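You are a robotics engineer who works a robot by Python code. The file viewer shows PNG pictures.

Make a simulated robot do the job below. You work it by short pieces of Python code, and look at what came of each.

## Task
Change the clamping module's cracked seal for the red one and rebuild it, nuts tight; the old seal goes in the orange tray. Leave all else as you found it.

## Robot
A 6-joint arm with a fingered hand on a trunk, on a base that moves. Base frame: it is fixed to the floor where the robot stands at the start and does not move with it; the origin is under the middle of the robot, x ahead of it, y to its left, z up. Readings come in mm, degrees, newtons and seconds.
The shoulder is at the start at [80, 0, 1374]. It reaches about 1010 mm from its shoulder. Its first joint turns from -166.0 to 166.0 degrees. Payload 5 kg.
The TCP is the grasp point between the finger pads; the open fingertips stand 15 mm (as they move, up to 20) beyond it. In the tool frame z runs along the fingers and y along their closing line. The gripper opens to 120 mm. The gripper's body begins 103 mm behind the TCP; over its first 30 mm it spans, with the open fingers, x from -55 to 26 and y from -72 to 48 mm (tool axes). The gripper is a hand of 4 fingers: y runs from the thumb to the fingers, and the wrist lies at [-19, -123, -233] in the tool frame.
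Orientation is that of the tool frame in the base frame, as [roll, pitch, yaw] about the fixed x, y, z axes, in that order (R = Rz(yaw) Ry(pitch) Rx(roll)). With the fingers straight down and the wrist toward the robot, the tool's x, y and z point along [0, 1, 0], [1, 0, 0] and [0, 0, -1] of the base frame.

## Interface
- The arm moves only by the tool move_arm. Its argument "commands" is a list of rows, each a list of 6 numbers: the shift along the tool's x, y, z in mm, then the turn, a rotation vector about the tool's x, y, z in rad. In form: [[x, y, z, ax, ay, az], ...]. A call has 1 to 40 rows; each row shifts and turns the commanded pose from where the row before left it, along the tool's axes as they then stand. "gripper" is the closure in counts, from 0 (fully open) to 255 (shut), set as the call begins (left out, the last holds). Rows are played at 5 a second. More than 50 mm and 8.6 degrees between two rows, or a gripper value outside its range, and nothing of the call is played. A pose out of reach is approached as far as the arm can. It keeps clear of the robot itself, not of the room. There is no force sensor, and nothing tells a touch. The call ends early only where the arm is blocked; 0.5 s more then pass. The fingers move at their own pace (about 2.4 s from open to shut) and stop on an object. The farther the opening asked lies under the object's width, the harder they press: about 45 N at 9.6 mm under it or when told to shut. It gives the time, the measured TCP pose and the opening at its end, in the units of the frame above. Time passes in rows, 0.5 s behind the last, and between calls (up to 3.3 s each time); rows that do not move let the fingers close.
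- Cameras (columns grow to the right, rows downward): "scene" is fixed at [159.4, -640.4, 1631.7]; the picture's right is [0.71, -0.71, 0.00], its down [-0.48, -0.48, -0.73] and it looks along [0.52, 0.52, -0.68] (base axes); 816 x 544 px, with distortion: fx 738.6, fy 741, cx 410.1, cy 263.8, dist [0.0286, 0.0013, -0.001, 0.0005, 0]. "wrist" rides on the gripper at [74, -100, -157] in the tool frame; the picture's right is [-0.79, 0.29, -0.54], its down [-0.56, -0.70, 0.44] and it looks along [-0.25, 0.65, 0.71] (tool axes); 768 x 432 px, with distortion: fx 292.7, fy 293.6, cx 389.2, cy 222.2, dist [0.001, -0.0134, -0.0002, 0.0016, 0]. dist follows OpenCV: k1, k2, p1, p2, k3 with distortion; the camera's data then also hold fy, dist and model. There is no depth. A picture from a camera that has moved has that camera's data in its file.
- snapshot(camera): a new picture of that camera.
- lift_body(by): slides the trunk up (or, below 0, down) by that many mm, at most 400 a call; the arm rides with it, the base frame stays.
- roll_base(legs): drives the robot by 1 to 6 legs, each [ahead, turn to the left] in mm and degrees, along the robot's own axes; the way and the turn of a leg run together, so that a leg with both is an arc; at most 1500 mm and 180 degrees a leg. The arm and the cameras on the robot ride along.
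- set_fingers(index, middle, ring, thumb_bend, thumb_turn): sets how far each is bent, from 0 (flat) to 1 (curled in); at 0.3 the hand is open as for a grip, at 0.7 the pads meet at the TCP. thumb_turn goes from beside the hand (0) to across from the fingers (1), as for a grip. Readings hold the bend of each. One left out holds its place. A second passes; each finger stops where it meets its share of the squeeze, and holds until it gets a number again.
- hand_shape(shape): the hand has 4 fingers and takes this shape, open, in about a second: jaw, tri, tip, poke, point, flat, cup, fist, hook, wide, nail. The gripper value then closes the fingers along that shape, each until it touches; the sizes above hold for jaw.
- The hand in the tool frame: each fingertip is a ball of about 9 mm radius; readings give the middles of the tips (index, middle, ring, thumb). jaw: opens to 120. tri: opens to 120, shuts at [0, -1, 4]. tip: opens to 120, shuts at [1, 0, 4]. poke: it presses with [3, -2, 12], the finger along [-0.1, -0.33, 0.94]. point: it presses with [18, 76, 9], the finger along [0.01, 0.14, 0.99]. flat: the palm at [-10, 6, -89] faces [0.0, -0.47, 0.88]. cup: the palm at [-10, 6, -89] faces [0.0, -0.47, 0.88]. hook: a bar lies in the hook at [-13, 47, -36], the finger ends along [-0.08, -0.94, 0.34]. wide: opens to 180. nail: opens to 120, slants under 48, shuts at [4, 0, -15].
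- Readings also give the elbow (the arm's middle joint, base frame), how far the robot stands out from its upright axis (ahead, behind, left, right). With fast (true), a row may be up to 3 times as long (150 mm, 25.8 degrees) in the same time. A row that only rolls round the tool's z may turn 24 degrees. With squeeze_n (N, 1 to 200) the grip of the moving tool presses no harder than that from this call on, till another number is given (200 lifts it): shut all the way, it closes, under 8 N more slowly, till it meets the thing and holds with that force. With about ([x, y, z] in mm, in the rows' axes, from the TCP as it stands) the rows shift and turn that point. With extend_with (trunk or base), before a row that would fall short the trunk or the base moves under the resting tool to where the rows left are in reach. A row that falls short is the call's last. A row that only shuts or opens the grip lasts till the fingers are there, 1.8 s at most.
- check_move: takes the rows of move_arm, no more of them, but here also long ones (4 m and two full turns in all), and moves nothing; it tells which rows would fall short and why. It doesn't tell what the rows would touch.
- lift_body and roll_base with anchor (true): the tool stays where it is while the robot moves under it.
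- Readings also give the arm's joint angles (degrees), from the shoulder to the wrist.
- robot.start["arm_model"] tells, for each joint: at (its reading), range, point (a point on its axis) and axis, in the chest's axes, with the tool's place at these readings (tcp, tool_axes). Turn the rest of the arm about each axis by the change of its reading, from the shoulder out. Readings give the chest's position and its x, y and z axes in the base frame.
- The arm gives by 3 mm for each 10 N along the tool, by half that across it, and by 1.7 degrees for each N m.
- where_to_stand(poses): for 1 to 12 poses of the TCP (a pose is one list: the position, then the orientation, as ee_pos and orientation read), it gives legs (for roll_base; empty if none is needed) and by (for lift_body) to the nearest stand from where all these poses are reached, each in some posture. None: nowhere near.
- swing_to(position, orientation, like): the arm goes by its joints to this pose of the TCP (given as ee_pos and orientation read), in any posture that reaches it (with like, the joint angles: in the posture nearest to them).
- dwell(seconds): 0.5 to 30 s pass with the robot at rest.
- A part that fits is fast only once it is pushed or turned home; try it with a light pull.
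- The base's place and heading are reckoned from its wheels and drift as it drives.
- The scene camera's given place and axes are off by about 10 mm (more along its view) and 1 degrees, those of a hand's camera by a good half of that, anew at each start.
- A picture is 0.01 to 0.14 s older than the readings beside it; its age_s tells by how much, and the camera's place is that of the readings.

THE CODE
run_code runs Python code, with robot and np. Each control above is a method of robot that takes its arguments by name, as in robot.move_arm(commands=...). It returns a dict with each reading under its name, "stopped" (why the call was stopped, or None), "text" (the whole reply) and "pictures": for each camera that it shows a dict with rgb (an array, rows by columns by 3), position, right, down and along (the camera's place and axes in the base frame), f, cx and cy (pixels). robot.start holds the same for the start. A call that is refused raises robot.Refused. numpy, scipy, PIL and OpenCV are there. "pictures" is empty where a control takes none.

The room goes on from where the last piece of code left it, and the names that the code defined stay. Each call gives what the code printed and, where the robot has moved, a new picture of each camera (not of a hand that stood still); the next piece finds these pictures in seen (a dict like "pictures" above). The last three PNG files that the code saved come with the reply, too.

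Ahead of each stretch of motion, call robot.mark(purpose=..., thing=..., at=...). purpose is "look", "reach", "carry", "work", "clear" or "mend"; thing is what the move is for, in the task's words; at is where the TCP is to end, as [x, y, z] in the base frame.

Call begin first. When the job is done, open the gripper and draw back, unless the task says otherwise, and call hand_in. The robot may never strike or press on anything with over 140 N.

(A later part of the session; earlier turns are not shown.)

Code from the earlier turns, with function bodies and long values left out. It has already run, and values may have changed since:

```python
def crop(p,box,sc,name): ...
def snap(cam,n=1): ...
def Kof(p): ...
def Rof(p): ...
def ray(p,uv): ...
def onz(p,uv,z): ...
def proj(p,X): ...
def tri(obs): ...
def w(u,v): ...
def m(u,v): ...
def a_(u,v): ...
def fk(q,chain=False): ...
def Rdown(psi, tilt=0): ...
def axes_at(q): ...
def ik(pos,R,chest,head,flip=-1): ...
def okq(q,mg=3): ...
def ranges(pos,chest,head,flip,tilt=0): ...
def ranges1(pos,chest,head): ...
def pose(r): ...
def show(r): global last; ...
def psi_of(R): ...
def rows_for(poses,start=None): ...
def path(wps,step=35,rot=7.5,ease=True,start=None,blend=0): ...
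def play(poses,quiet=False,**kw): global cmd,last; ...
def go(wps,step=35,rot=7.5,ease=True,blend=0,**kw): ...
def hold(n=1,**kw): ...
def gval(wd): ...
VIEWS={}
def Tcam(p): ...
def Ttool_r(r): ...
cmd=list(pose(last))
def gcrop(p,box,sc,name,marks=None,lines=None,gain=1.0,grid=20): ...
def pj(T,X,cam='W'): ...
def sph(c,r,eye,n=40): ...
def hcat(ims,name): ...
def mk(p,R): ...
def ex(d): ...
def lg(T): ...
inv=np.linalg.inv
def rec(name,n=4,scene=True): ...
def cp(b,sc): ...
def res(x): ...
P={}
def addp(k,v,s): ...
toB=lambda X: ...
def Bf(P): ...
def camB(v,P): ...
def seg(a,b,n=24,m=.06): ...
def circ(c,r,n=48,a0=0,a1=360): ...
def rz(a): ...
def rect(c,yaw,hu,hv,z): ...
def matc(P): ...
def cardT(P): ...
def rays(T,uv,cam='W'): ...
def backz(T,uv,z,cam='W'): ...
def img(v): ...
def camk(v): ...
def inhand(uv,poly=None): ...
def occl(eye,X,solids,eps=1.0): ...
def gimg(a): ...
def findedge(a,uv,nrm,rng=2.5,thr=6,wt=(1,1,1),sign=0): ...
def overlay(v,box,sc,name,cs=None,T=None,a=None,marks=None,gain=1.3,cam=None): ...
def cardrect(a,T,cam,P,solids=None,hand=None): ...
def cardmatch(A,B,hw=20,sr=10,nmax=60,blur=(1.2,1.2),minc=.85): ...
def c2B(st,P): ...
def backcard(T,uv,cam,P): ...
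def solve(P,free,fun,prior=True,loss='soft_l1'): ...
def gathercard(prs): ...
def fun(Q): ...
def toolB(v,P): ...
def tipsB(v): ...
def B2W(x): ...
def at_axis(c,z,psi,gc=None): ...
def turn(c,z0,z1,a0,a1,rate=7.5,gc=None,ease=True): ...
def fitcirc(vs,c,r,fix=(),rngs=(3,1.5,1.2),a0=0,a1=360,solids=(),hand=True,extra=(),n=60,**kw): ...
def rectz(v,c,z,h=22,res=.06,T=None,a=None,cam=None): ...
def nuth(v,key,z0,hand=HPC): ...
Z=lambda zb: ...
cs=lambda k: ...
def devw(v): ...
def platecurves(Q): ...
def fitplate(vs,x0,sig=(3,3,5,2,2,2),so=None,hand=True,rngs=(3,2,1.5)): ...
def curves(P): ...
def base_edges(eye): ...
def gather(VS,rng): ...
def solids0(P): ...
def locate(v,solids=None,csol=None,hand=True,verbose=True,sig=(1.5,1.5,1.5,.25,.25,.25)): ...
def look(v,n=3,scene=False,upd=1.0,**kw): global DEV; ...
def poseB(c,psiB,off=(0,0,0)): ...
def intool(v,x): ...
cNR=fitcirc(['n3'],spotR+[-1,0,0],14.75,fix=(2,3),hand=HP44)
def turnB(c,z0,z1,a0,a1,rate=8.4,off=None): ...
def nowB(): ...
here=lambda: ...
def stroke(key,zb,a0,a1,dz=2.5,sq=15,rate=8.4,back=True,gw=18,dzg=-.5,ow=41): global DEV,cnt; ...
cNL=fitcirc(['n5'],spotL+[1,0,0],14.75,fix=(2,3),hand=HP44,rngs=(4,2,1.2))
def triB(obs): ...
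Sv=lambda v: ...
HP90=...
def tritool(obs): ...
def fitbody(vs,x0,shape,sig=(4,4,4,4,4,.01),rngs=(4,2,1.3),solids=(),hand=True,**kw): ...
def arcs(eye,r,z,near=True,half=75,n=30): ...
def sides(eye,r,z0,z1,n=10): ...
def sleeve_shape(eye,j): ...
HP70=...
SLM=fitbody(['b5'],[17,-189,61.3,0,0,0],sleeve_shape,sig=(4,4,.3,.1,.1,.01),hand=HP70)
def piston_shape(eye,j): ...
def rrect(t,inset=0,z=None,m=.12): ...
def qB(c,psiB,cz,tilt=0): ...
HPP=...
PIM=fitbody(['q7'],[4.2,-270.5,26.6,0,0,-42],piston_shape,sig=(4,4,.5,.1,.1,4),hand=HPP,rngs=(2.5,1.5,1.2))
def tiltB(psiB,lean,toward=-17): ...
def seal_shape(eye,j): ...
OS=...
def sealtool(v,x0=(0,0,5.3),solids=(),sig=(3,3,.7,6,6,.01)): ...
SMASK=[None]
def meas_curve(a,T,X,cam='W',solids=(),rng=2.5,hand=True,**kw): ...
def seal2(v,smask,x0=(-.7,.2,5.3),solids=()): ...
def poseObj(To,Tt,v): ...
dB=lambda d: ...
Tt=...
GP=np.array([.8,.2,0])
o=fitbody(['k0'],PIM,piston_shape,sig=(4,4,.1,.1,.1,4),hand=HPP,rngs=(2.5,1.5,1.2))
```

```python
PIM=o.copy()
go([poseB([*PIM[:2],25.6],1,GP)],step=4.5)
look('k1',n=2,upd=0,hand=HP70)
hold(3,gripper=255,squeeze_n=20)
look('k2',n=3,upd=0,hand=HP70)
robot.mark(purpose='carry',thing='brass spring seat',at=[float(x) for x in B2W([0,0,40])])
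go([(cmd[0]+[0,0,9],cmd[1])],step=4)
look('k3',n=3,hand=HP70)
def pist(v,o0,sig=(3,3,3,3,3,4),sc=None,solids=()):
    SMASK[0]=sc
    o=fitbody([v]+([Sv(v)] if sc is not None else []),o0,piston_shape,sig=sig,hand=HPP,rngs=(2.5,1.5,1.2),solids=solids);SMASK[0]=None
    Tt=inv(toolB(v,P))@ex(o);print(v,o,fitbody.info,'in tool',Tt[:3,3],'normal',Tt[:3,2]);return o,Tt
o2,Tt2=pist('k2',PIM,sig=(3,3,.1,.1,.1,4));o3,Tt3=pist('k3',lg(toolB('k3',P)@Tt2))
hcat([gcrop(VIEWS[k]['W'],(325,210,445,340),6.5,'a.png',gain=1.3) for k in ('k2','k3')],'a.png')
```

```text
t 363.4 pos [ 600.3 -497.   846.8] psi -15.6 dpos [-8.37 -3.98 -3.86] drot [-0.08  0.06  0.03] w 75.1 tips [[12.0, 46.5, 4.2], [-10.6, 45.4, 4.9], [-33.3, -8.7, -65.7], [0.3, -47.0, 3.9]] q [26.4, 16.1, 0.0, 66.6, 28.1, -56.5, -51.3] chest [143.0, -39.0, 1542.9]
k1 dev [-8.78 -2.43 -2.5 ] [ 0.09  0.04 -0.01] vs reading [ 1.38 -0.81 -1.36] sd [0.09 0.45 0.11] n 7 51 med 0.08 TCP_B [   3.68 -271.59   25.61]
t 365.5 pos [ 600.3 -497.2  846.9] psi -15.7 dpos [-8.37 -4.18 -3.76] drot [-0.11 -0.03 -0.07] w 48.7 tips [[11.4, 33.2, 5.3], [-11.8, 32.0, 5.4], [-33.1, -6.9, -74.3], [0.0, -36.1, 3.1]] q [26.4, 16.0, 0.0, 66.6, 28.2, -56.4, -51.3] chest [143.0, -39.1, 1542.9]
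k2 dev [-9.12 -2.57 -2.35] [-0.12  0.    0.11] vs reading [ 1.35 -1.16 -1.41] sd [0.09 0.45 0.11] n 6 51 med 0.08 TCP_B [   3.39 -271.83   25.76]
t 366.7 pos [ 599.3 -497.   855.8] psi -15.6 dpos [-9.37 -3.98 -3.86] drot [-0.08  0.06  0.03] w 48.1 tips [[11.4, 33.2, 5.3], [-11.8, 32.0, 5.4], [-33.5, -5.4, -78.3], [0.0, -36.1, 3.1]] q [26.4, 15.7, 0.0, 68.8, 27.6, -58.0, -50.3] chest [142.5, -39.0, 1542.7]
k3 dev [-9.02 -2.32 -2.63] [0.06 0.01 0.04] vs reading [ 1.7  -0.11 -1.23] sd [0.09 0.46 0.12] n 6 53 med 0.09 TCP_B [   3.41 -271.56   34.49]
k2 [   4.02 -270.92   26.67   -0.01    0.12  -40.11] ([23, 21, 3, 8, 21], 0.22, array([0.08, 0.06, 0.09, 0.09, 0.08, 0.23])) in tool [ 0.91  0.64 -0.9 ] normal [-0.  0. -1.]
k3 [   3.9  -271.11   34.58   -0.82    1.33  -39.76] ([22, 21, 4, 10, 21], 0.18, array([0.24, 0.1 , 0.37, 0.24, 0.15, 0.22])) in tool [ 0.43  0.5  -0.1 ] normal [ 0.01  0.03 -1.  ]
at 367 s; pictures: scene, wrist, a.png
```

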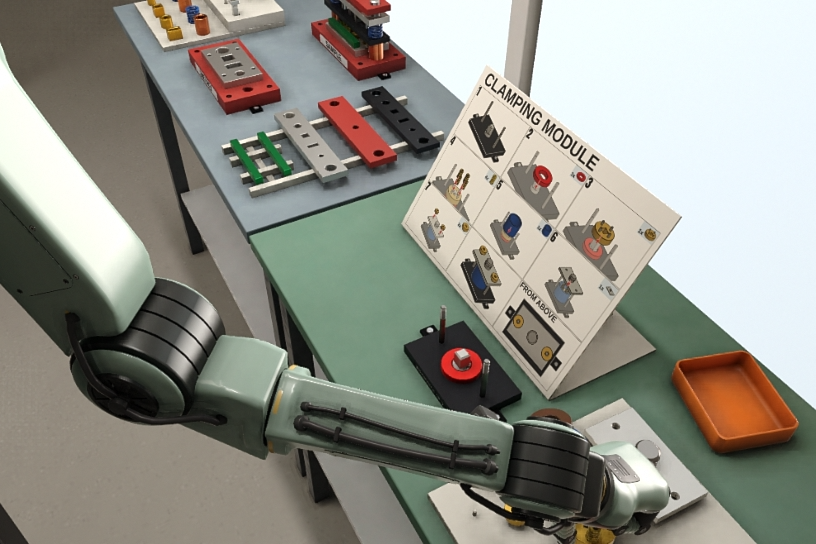

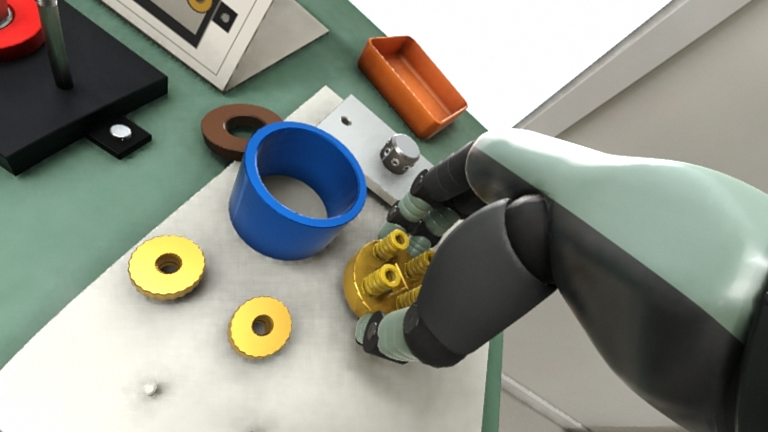

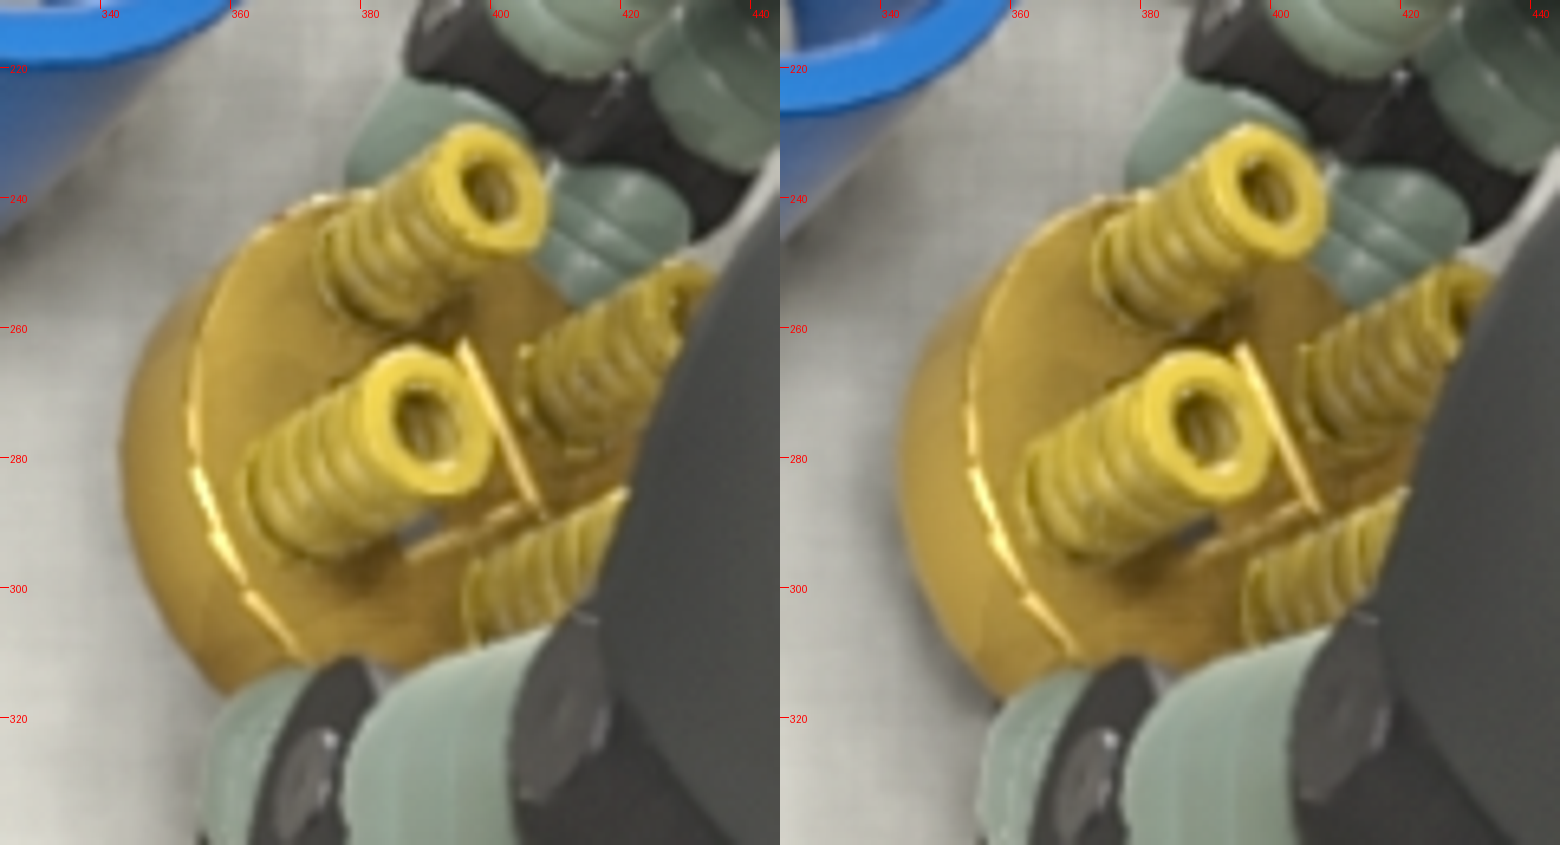

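```python
pi_in=np.array([.7,.5,-.5])
p_,_=nowB()
go([(*poseB(p_+[0,0,25],1),10),(*poseB(p_+[0,3,62],1),18),poseB([2,-180,114],14,pi_in),(*poseB([0,-14,120],39,pi_in),22),(*poseB([0,0,104],41.5,pi_in),12),(*poseB([0,0,67],41.5,pi_in),10)],step=26,rot=5.5,blend=.8)
SOL=[('b',(113,-237),42,72,18,30),('c',(0,0),31,15,92),('c',cNL,17,10,27),('c',cNR,17,10,27),('c',(0,53.6),6,15,88),('c',(0,-53.6),6,15,88),('c',SLM[:2],38,10,63),('c',OS[:2],30,0,28)]
look('k4',n=4,scene=True)
for v in ('q2','q3'): pist(v,[0,0,41.3,0,0,0])
o,Tt=pist('k4',lg(toolB('k4',P)@Tt3))
im1=overlay('k4',(325,210,445,340),6.5,'a.png',cs=fitbody.cs())
im2=overlay('S',(430,310,500,385),11,'a.png',cs=[X@ex(o)[:3,:3].T+o[:3] for X in piston_shape(camB('S',P)[:3,3],0)],a=VIEWS['k4']['S']['rgb'])
hcat([im1,im2],'a.png')
hcat([rectz('q4',(0,0),48,h=20,res=.05),rectz('k4',o[:2],o[2],h=20,res=.05)],'b.png')
```

```text
t 371.9 pos [ 673.3 -236.5  887.7] psi 24.7 dpos [-9.68 -3.81 -3.94] drot [ 0.05  0.3  -0.17] w 47.9 tips [[11.4, 33.2, 5.3], [-11.8, 32.0, 5.4], [-33.5, -5.4, -78.3], [0.0, -36.1, 3.1]] q [1.8, 6.4, 0.0, 86.6, 31.5, -73.6, -60.6] chest [142.5, -38.6, 1542.7]
k4 dev [-9.13 -3.8  -3.45] [0.17 0.16 0.15] vs reading [-0.22  0.5  -0.49] sd [0.06 0.06 0.13] n 69 63 med 0.06 TCP_B [ 0.41 -2.31 65.68]
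q2 [-1.55 -0.08 43.15 -0.3   0.23 -0.06] ([26, 2, 1, 6, 24], 0.18, array([0.32, 0.14, 0.46, 0.35, 0.2 , 0.36])) in tool [ 2.34 -0.94 -5.17] normal [ 0.    0.01 -1.  ]
q3 [-1.66 -0.17 43.25 -0.32  0.15  0.49] ([25, 2, 1, 6, 24], 0.2, array([0.32, 0.14, 0.44, 0.34, 0.19, 0.36])) in tool [ 2.11 -1.12 -5.66] normal [ 0.01  0.01 -1.  ]
k4 [-0.48 -1.5  67.19 -0.43  0.51  1.53] ([24, 20, 3, 10, 21], 0.27, array([0.24, 0.11, 0.37, 0.25, 0.16, 0.25])) in tool [ 1.19 -0.14 -1.5 ] normal [ 0.    0.01 -1.  ]
at 372 s; pictures: scene, wrist, a.png, b.png
```

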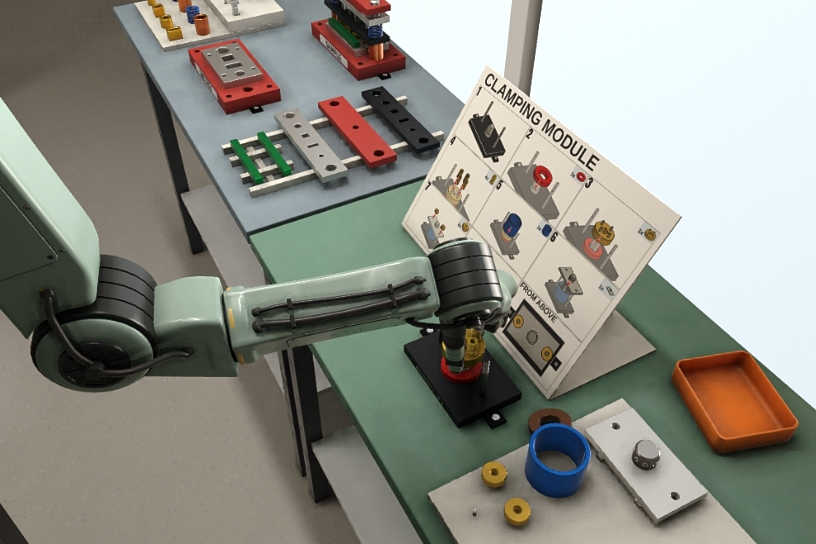

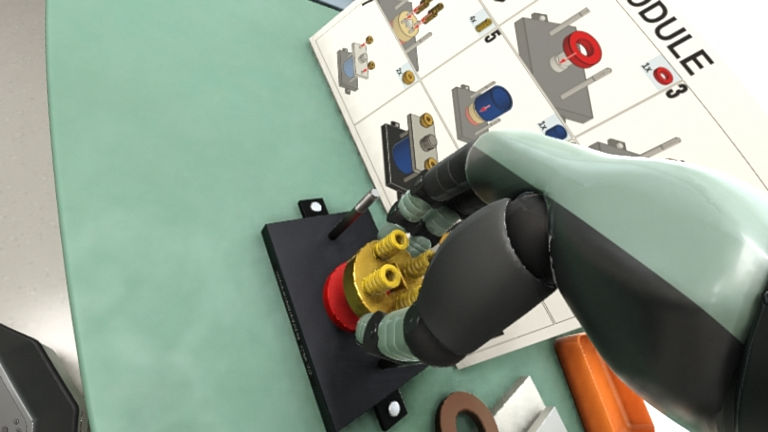

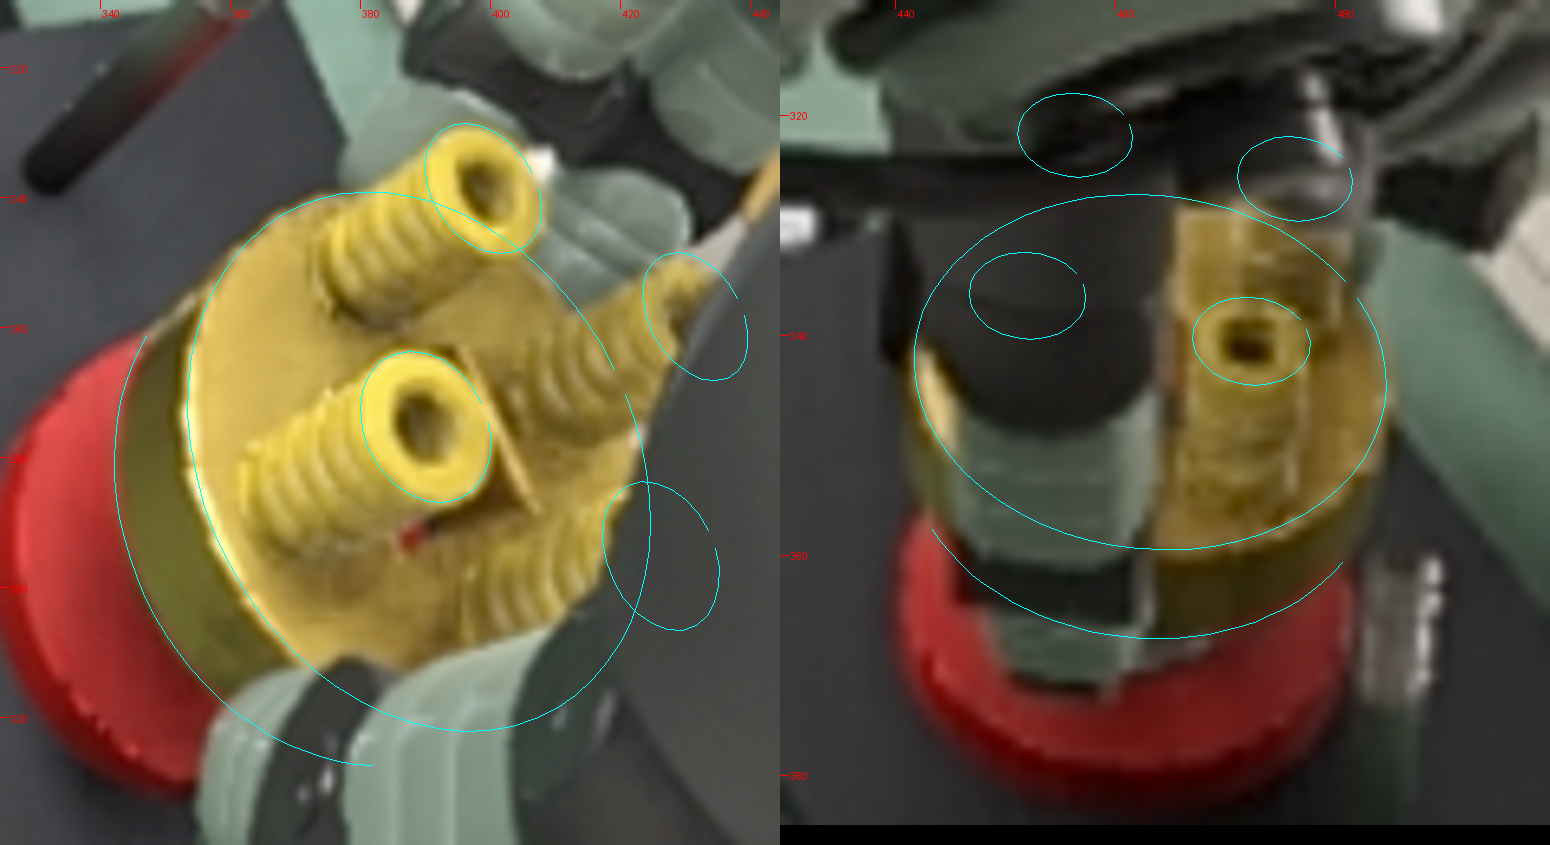

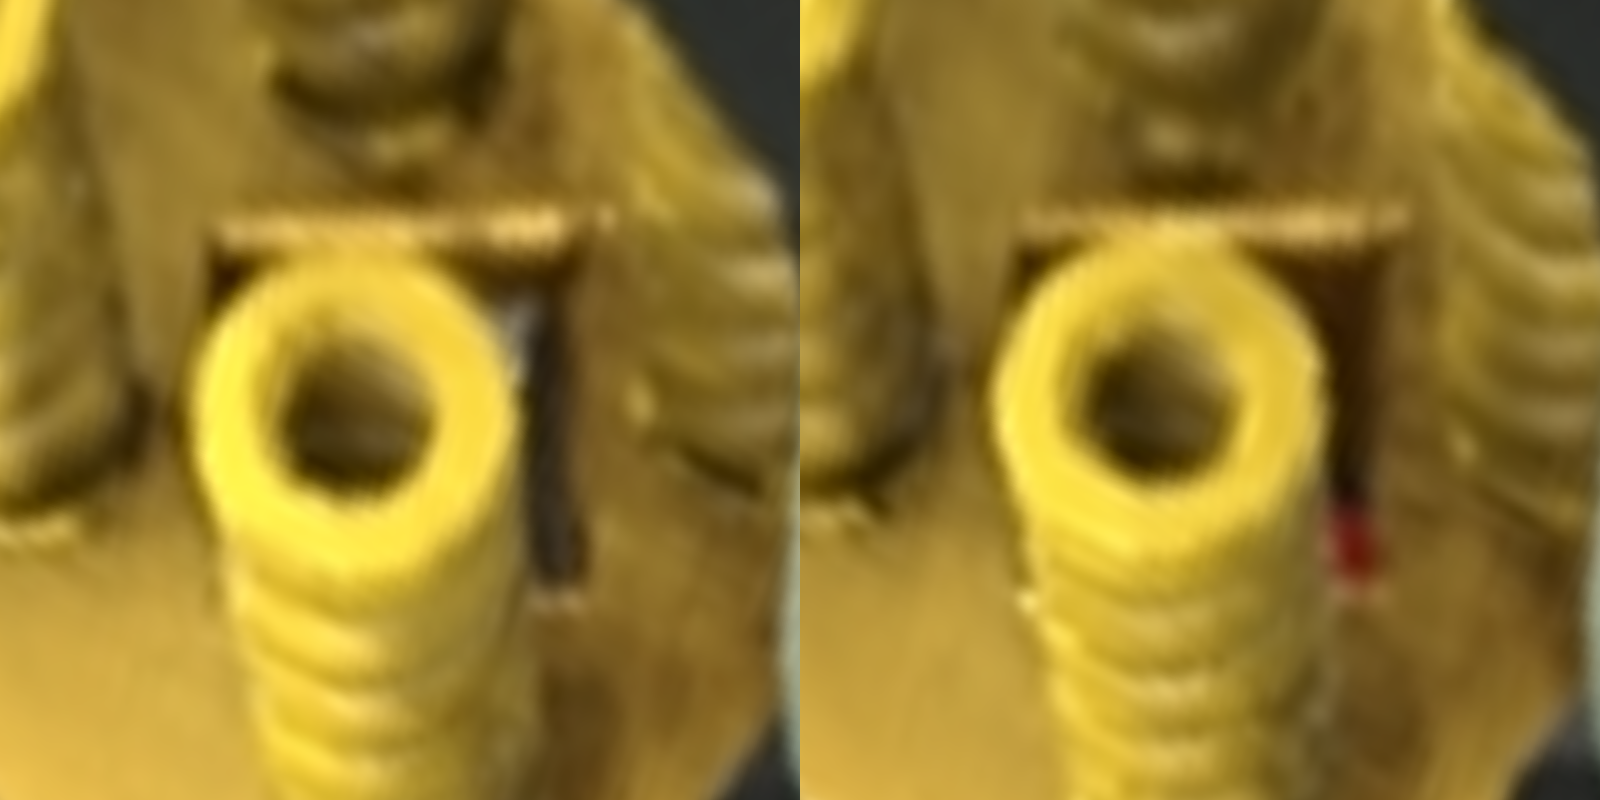

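```python
Tt=inv(toolB('k4',P))@ex([.35,-1.45,66.2,-.2,.4,.8])
go([(*poseObj(ex([0,0,64.5,0,0,0]),Tt,'k4'),1.2),(*poseObj(ex([0,0,53,0,0,0]),Tt,'k4'),2.5)],rot=1)
look('k5',n=3,scene=True,upd=0)
o,Tt5=pist('k5',lg(toolB('k5',P)@Tt))
hcat([gcrop(VIEWS[k]['W'],(325,210,445,340),6.5,'a.png',gain=1.3) for k in ('k4','k5')],'a.png')
```

```text
t 373.8 pos [ 674.2 -235.1  875.2] psi 24.3 dpos [-8.86 -3.77 -3.31] drot [-0.09  0.16  0.23] w 47.9 tips [[11.1, 32.9, 5.6], [-11.8, 32.0, 5.4], [-33.5, -5.4, -78.3], [0.8, -36.4, 2.5]] q [1.8, 6.0, 0.0, 84.8, 32.2, -71.0, -61.6] chest [142.8, -38.8, 1542.6]
k5 dev [-8.79 -4.1  -2.17] [ 0.03  0.03 -0.17] vs reading [-0.33 -0.06 -1.14] sd [0.06 0.06 0.12] n 69 60 med 0.06 TCP_B [ 0.53 -1.17 53.83]
k5 [-1.55 -0.54 56.93 -1.64 -1.31 -0.15] ([25, 19, 3, 8, 23], 0.23, array([0.26, 0.11, 0.39, 0.26, 0.17, 0.26])) in tool [ 1.83 -1.13 -3.11] normal [ 0.04  0.01 -1.  ]
at 374 s; pictures: scene, wrist, a.png
```

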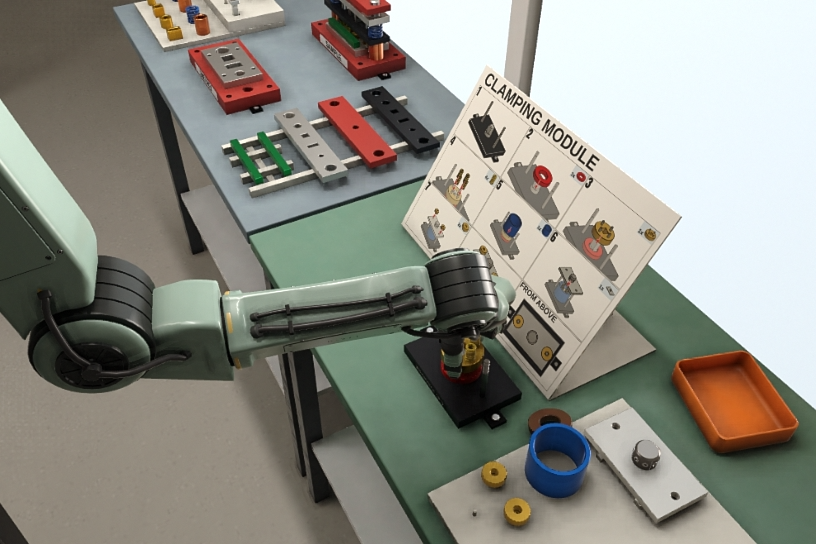

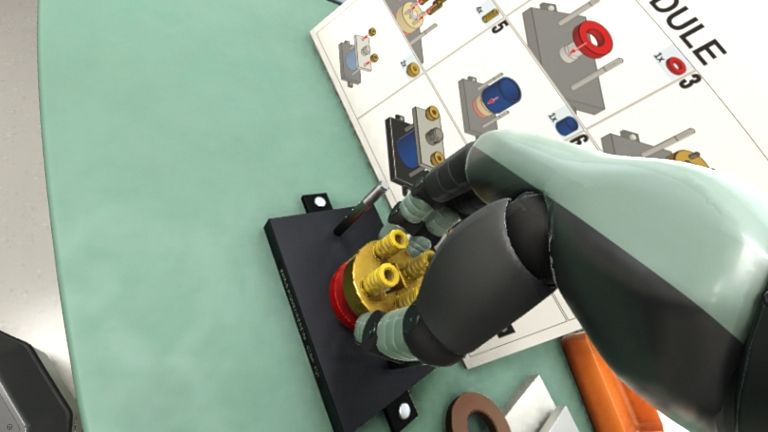

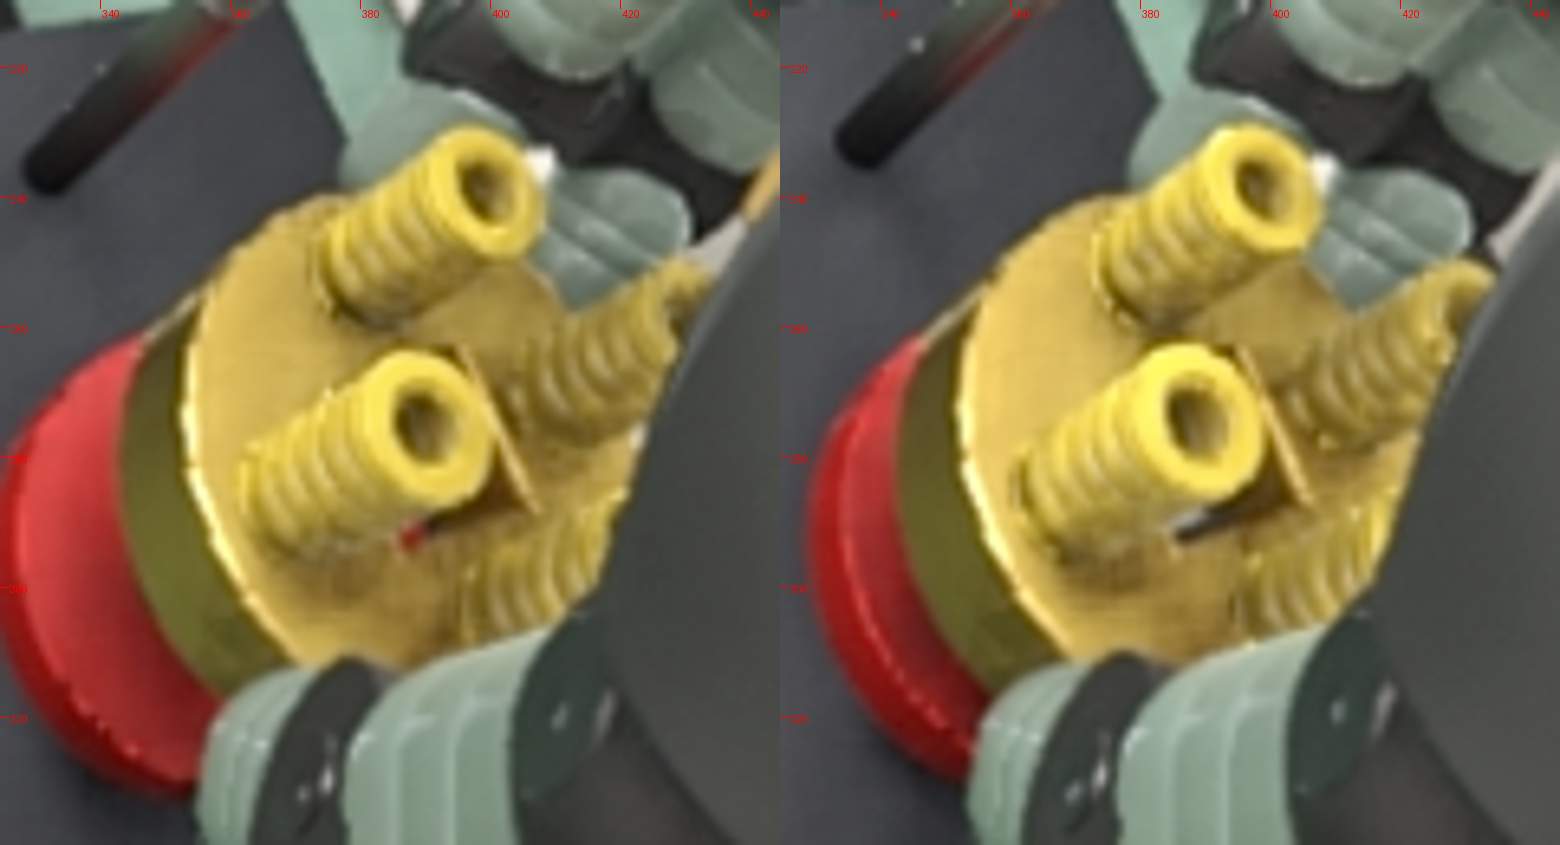

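```python
go([(cmd[0]+dB([-.1,.5,-13.6]),cmd[1],2.8)])
look('k6',n=3,scene=True,upd=0)
o,Tt6=pist('k6',lg(toolB('k6',P)@Tt5))
hcat([gcrop(VIEWS[k]['W'],(325,210,445,340),6.5,'a.png',gain=1.3) for k in ('q3','k6')],'a.png')
```

```text
t 375.1 pos [ 674.9 -234.1  862.4] psi 24.3 dpos [-8.19 -3.28 -2.51] drot [-0.09  0.16  0.23] w 47.9 tips [[11.1, 32.9, 5.6], [-11.8, 32.0, 5.4], [-33.5, -5.4, -78.3], [0.8, -36.4, 2.5]] q [1.8, 6.3, 0.0, 82.2, 32.6, -69.0, -62.9] chest [142.7, -38.7, 1542.7]
k6 dev [-8.55 -4.05 -2.37] [-0.02  0.02 -0.17] vs reading [-0.56 -0.64 -0.15] sd [0.06 0.06 0.11] n 69 59 med 0.06 TCP_B [ 0.64 -0.55 40.04]
k6 [ 0.4   0.38 40.6   0.21 -0.42  0.33] ([23, 19, 3, 10, 24], 0.2, array([0.28, 0.12, 0.43, 0.25, 0.18, 0.26])) in tool [ 0.87  0.43 -0.56] normal [ 0. -0. -1.]
at 375 s; pictures: scene, wrist, a.png
```

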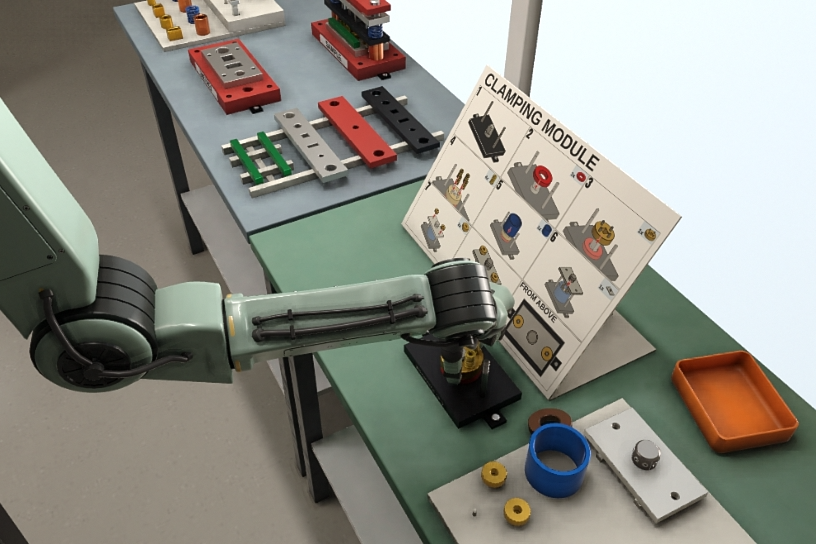

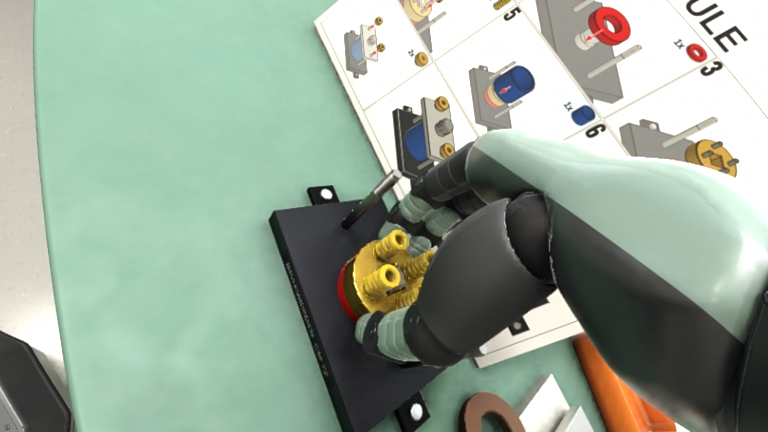

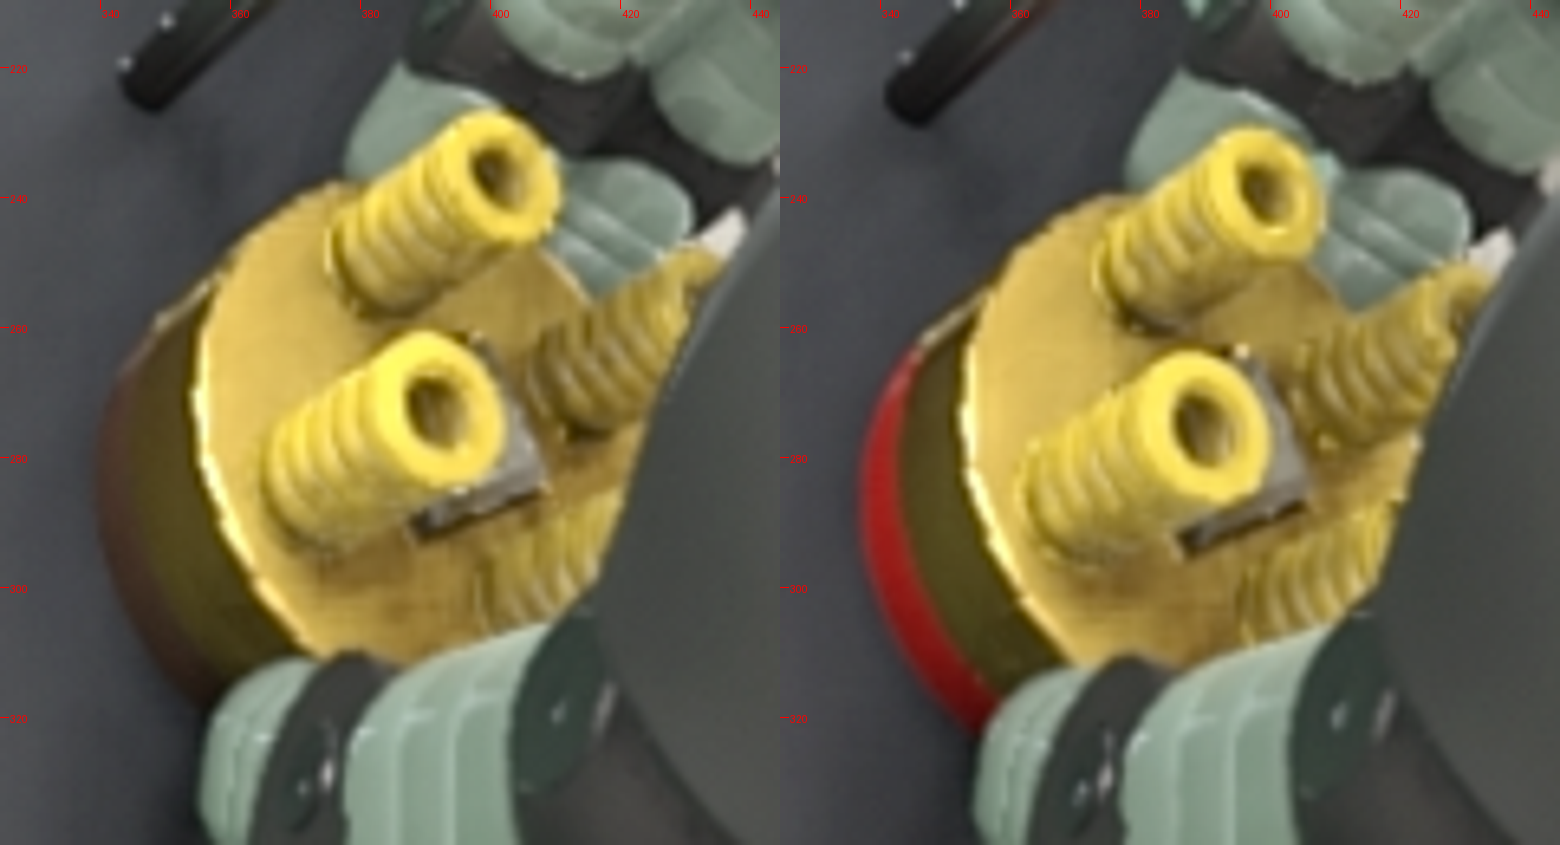

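```python
go([(cmd[0]+dB([0,0,-1.8]),cmd[1],1.8)],quiet=True)
look('k7',n=2,upd=0)
robot.mark(purpose='clear',thing='brass spring seat',at=[float(x) for x in B2W([0,0,105])])
play([(cmd[0].copy(),cmd[1].copy())],gripper=gval(84),quiet=True)
go([(*poseB([0,0,55],41,GP),9),(*poseB([0,0,82],41,GP),16)])
SOL=[('b',(113,-237),42,72,18,30),('c',(0,0),31,15,66),('c',cNL,17,10,27),('c',cNR,17,10,27),('c',(0,53.6),6,15,88),('c',(0,-53.6),6,15,88),('c',SLM[:2],38,10,63),('c',OS[:2],30,0,28)]
look('k8',n=4,scene=True)
for v in ('q0','k8'):
    print(v,fitbody([v],[0,0,41.3,0,0,0],piston_shape,sig=(.1,.1,3,3,3,4),hand=HP90,rngs=(2.5,1.5,1.2)),fitbody.info)
hcat([gcrop(VIEWS[k]['W'],(300,235,420,350),6.5,'a.png',gain=1.3) for k in ('q0','k8')],'a.png')
```

```text
k7 dev [-8.4  -4.18 -0.89] [-0.   -0.04 -0.16] vs reading [-0.56 -0.69 -0.23] sd [0.06 0.06 0.11] n 69 59 med 0.07 TCP_B [ 0.82 -0.63 39.72]
t 378.6 pos [ 675.  -234.1  904. ] psi 24.1 dpos [-8.41 -2.92 -3.96] drot [-0.13  0.21 -0.27] w 83.1 tips [[11.7, 49.1, 5.2], [-10.9, 51.1, 4.8], [-33.2, -7.9, -65.5], [-0.1, -52.1, 3.8]] q [1.6, 6.0, 0.0, 89.9, 30.8, -75.6, -58.4] chest [142.1, -38.5, 1542.7]
k8 dev [-9.72 -3.86 -2.84] [0.13 0.01 0.16] vs reading [-0.31 -1.58 -1.12] sd [0.07 0.06 0.14] n 69 63 med 0.04 TCP_B [-0.17 -0.96 82.61]
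q0 [-0.11  0.19 41.54 -0.41  0.24 -0.15] ([40, 5, 23, 23, 23, 21], 0.21, array([0.09, 0.05, 0.14, 0.15, 0.14, 0.14]))
k8 [ 0.11  0.17 40.86  0.01 -0.02  0.13] ([39, 26, 24, 23, 23, 21], 0.26, array([0.08, 0.05, 0.14, 0.14, 0.13, 0.14]))
at 379 s; pictures: scene, wrist, a.png
```

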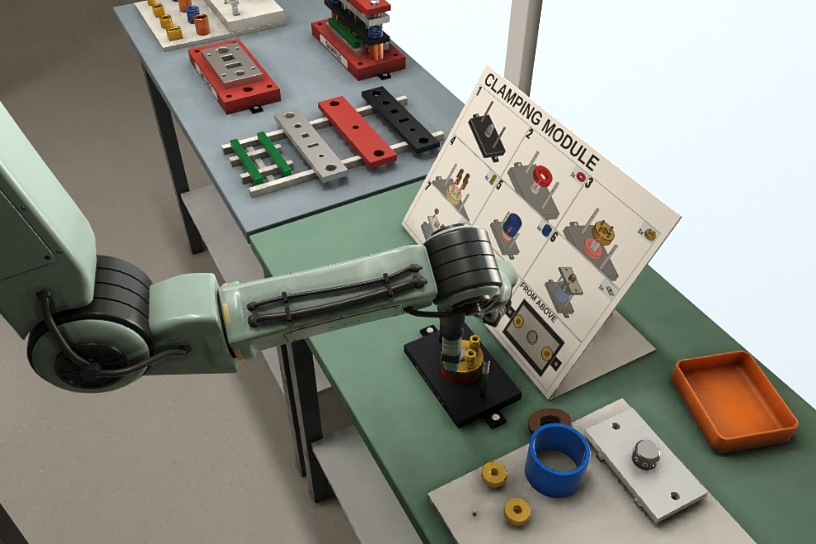

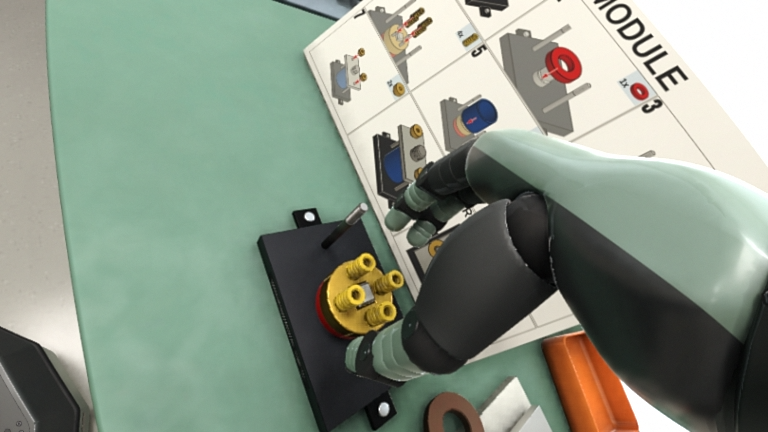

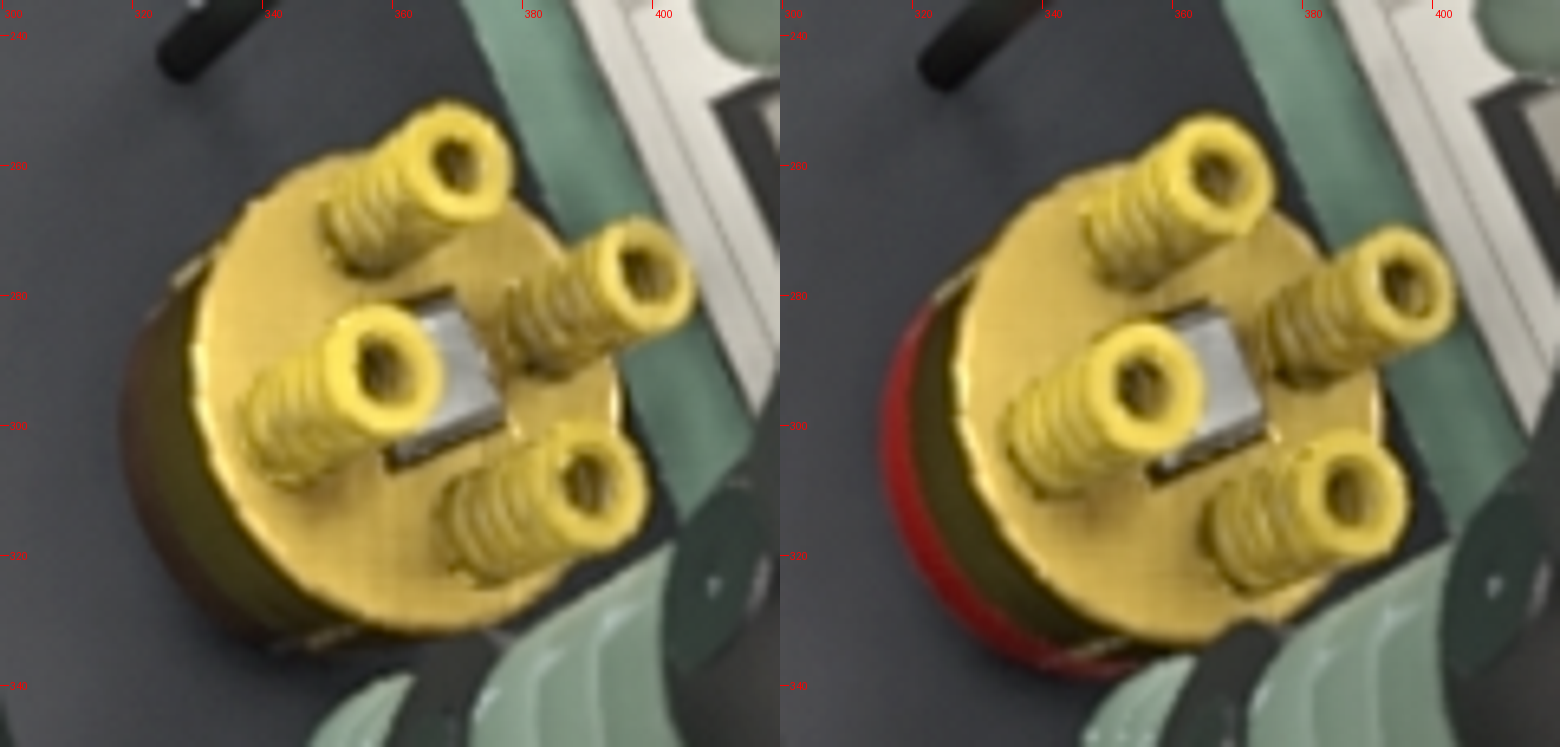

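```python
SLM[:3]=[16.6,-189,61.3]
robot.mark(purpose='reach',thing='blue sleeve',at=[float(x) for x in B2W([*SLM[:2],51])])
GS=np.array([1.2,-.3,0])
go([(*poseB([0,0,104],41,GS),16),poseB([3,-30,118],34,GS),poseB([15,-170,108],3,GS),(*poseB([*SLM[:2],88],0,GS),20),(*poseB([*SLM[:2],64],0,GS),12)],blend=.6,gripper=gval(88))
look('u0',n=3,hand=HP90)
o=fitbody(['u0'],SLM,sleeve_shape,sig=(4,4,.1,.1,.1,.01),hand=HP70);print('sleeve',o,fitbody.info);SLM=o
go([poseB([*SLM[:2],51],0,GS)],step=6)
hold(2,gripper=255,squeeze_n=15)
look('u1',n=3,upd=0,hand=HP70)
def slv(v,o0,sig=(3,3,3,3,3,.01),sc=None,solids=()):
    SMASK[0]=sc
    o=fitbody([v]+([Sv(v)] if sc is not None else []),o0,sleeve_shape,sig=sig,hand=HP70,rngs=(3,1.5,1.2),solids=solids);SMASK[0]=None
    Tt=inv(toolB(v,P))@ex(o);print(v,o,fitbody.info,'in tool',Tt[:3,3],'normal',Tt[:3,2]);return o,Tt
o1,Ts1=slv('u1',SLM,sig=(3,3,.1,.1,.1,.01))
robot.mark(purpose='carry',thing='blue sleeve',at=[float(x) for x in B2W([0,0,55])])
sl_in=Ts1[:3,3].copy();DEV=devw('u1');p_,_=nowB()
go([(*poseB(p_+[0,0,16],0),7),(*poseB(p_+[-2,0,60],0),20),poseB([10,-140,152],0,sl_in),(*poseB([0,-8,154],0,sl_in),24),(*poseB([0,0,140],0,sl_in),12),(*poseB([0,0,121],0,sl_in),9)],step=28,blend=.7)
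SOL=[('b',(113,-237),42,72,18,30),('c',(0,0),38,15,125),('c',cNL,17,10,27),('c',cNR,17,10,27),('c',(0,53.6),6,15,88),('c',(0,-53.6),6,15,88),('c',OS[:2],30,0,28)];CSOL=[((-38,-60,14),(38,60,88)),((-36,-36,60),(36,36,125))]
look('u2',n=4,scene=True,hand=HP70)
o,Ts=slv('u2',lg(toolB('u2',P)@Ts1))
hcat([overlay('u2',(300,205,450,365),5.5,'a.png',cs=fitbody.cs()),overlay('S',(420,285,510,385),9,'a.png',cs=[X@ex(o)[:3,:3].T+o[:3] for X in sleeve_shape(camB('S',P)[:3,3]-o[:3],0)],a=VIEWS['u2']['S']['rgb'])],'a.png')
```

```text
t 381.1 pos [ 636.5 -421.5  886.4] psi -16.6 dpos [-9.1  -4.12 -2.96] drot [-0.05  0.16  0.03] w 87.4 tips [[11.7, 52.2, 4.7], [-11.3, 52.5, 5.5], [-33.2, -7.9, -65.5], [0.6, -54.3, 4.5]] q [16.8, 9.1, 0.0, 82.7, 20.2, -60.5, -35.6] chest [142.1, -38.6, 1542.7]
u0 dev [-9.11 -2.88 -3.08] [ 0.06 -0.16 -0.07] vs reading [ 1.19 -0.36  0.12] sd [0.05 0.15 0.12] n 63 63 med 0.06 TCP_B [  17.2  -189.08   63.76]
sleeve [  16.33 -188.96   61.19   -0.44   -0.22    0.  ] ([28, 25, 26, 10], 0.28, array([0.08, 0.05, 0.09, 0.07, 0.08, 0.01]))
t 382.2 pos [ 636.1 -421.9  873.2] psi -16.5 dpos [-8.63 -3.66 -3.4 ] drot [-0.14  0.19  0.13] w 87.4 tips [[11.7, 52.2, 4.7], [-11.3, 52.5, 5.5], [-33.2, -7.9, -65.5], [0.6, -54.3, 4.5]] q [16.9, 9.3, 0.0, 80.4, 20.7, -58.6, -36.6] chest [142.1, -38.6, 1542.7]
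t 384.1 pos [ 636.  -421.9  873. ] psi -16.6 dpos [-8.73 -3.66 -3.6 ] drot [-0.17  0.09  0.03] w 62.0 tips [[11.6, 40.7, 4.3], [-9.7, 38.8, 5.3], [-32.3, -8.9, -73.1], [0.6, -43.5, 3.6]] q [16.9, 9.3, 0.0, 80.4, 20.7, -58.5, -36.6] chest [142.2, -38.6, 1542.7]
u1 dev [-8.84 -2.44 -2.82] [ 0.17 -0.16 -0.11] vs reading [ 1.13 -0.45 -0.78] sd [0.04 0.13 0.12] n 41 67 med 0.06 TCP_B [  16.76 -189.66   51.26]
u1 [  17.26 -188.59   61.12   -0.56   -0.3     0.  ] ([25, 29, 23, 8], 0.27, array([0.08, 0.05, 0.09, 0.07, 0.08, 0.01])) in tool [ 1.04  0.47 -9.86] normal [ 0.01 -0.01 -1.  ]
t 387.9 pos [ 675.1 -235.8  932.8] psi -16.6 dpos [-7.15 -3.21 -3.67] drot [0.02 0.04 0.03] w 61.8 tips [[11.6, 40.7, 4.3], [-9.7, 38.8, 5.3], [-32.8, -6.4, -77.6], [0.6, -43.5, 3.6]] q [-7.9, -1.8, 0.0, 103.5, 3.8, -65.0, -6.2] chest [142.4, -38.6, 1542.7]
u2 dev [-8.67 -3.01 -3.88] [-0.08  0.11 -0.01] vs reading [-0.24 -1.52  0.21] sd [0.06 0.1  0.12] n 106 78 med 0.05 TCP_B [ -0.15  -1.54 110.08]
u2 [  0.64  -0.78 118.88  -0.78  -0.52  -0.11] ([31, 31, 19, 7], 0.17, array([0.16, 0.07, 0.25, 0.15, 0.13, 0.01])) in tool [ 0.77  0.8  -8.8 ] normal [ 0.02 -0.01 -1.  ]
at 388 s; pictures: scene, wrist, a.png
```

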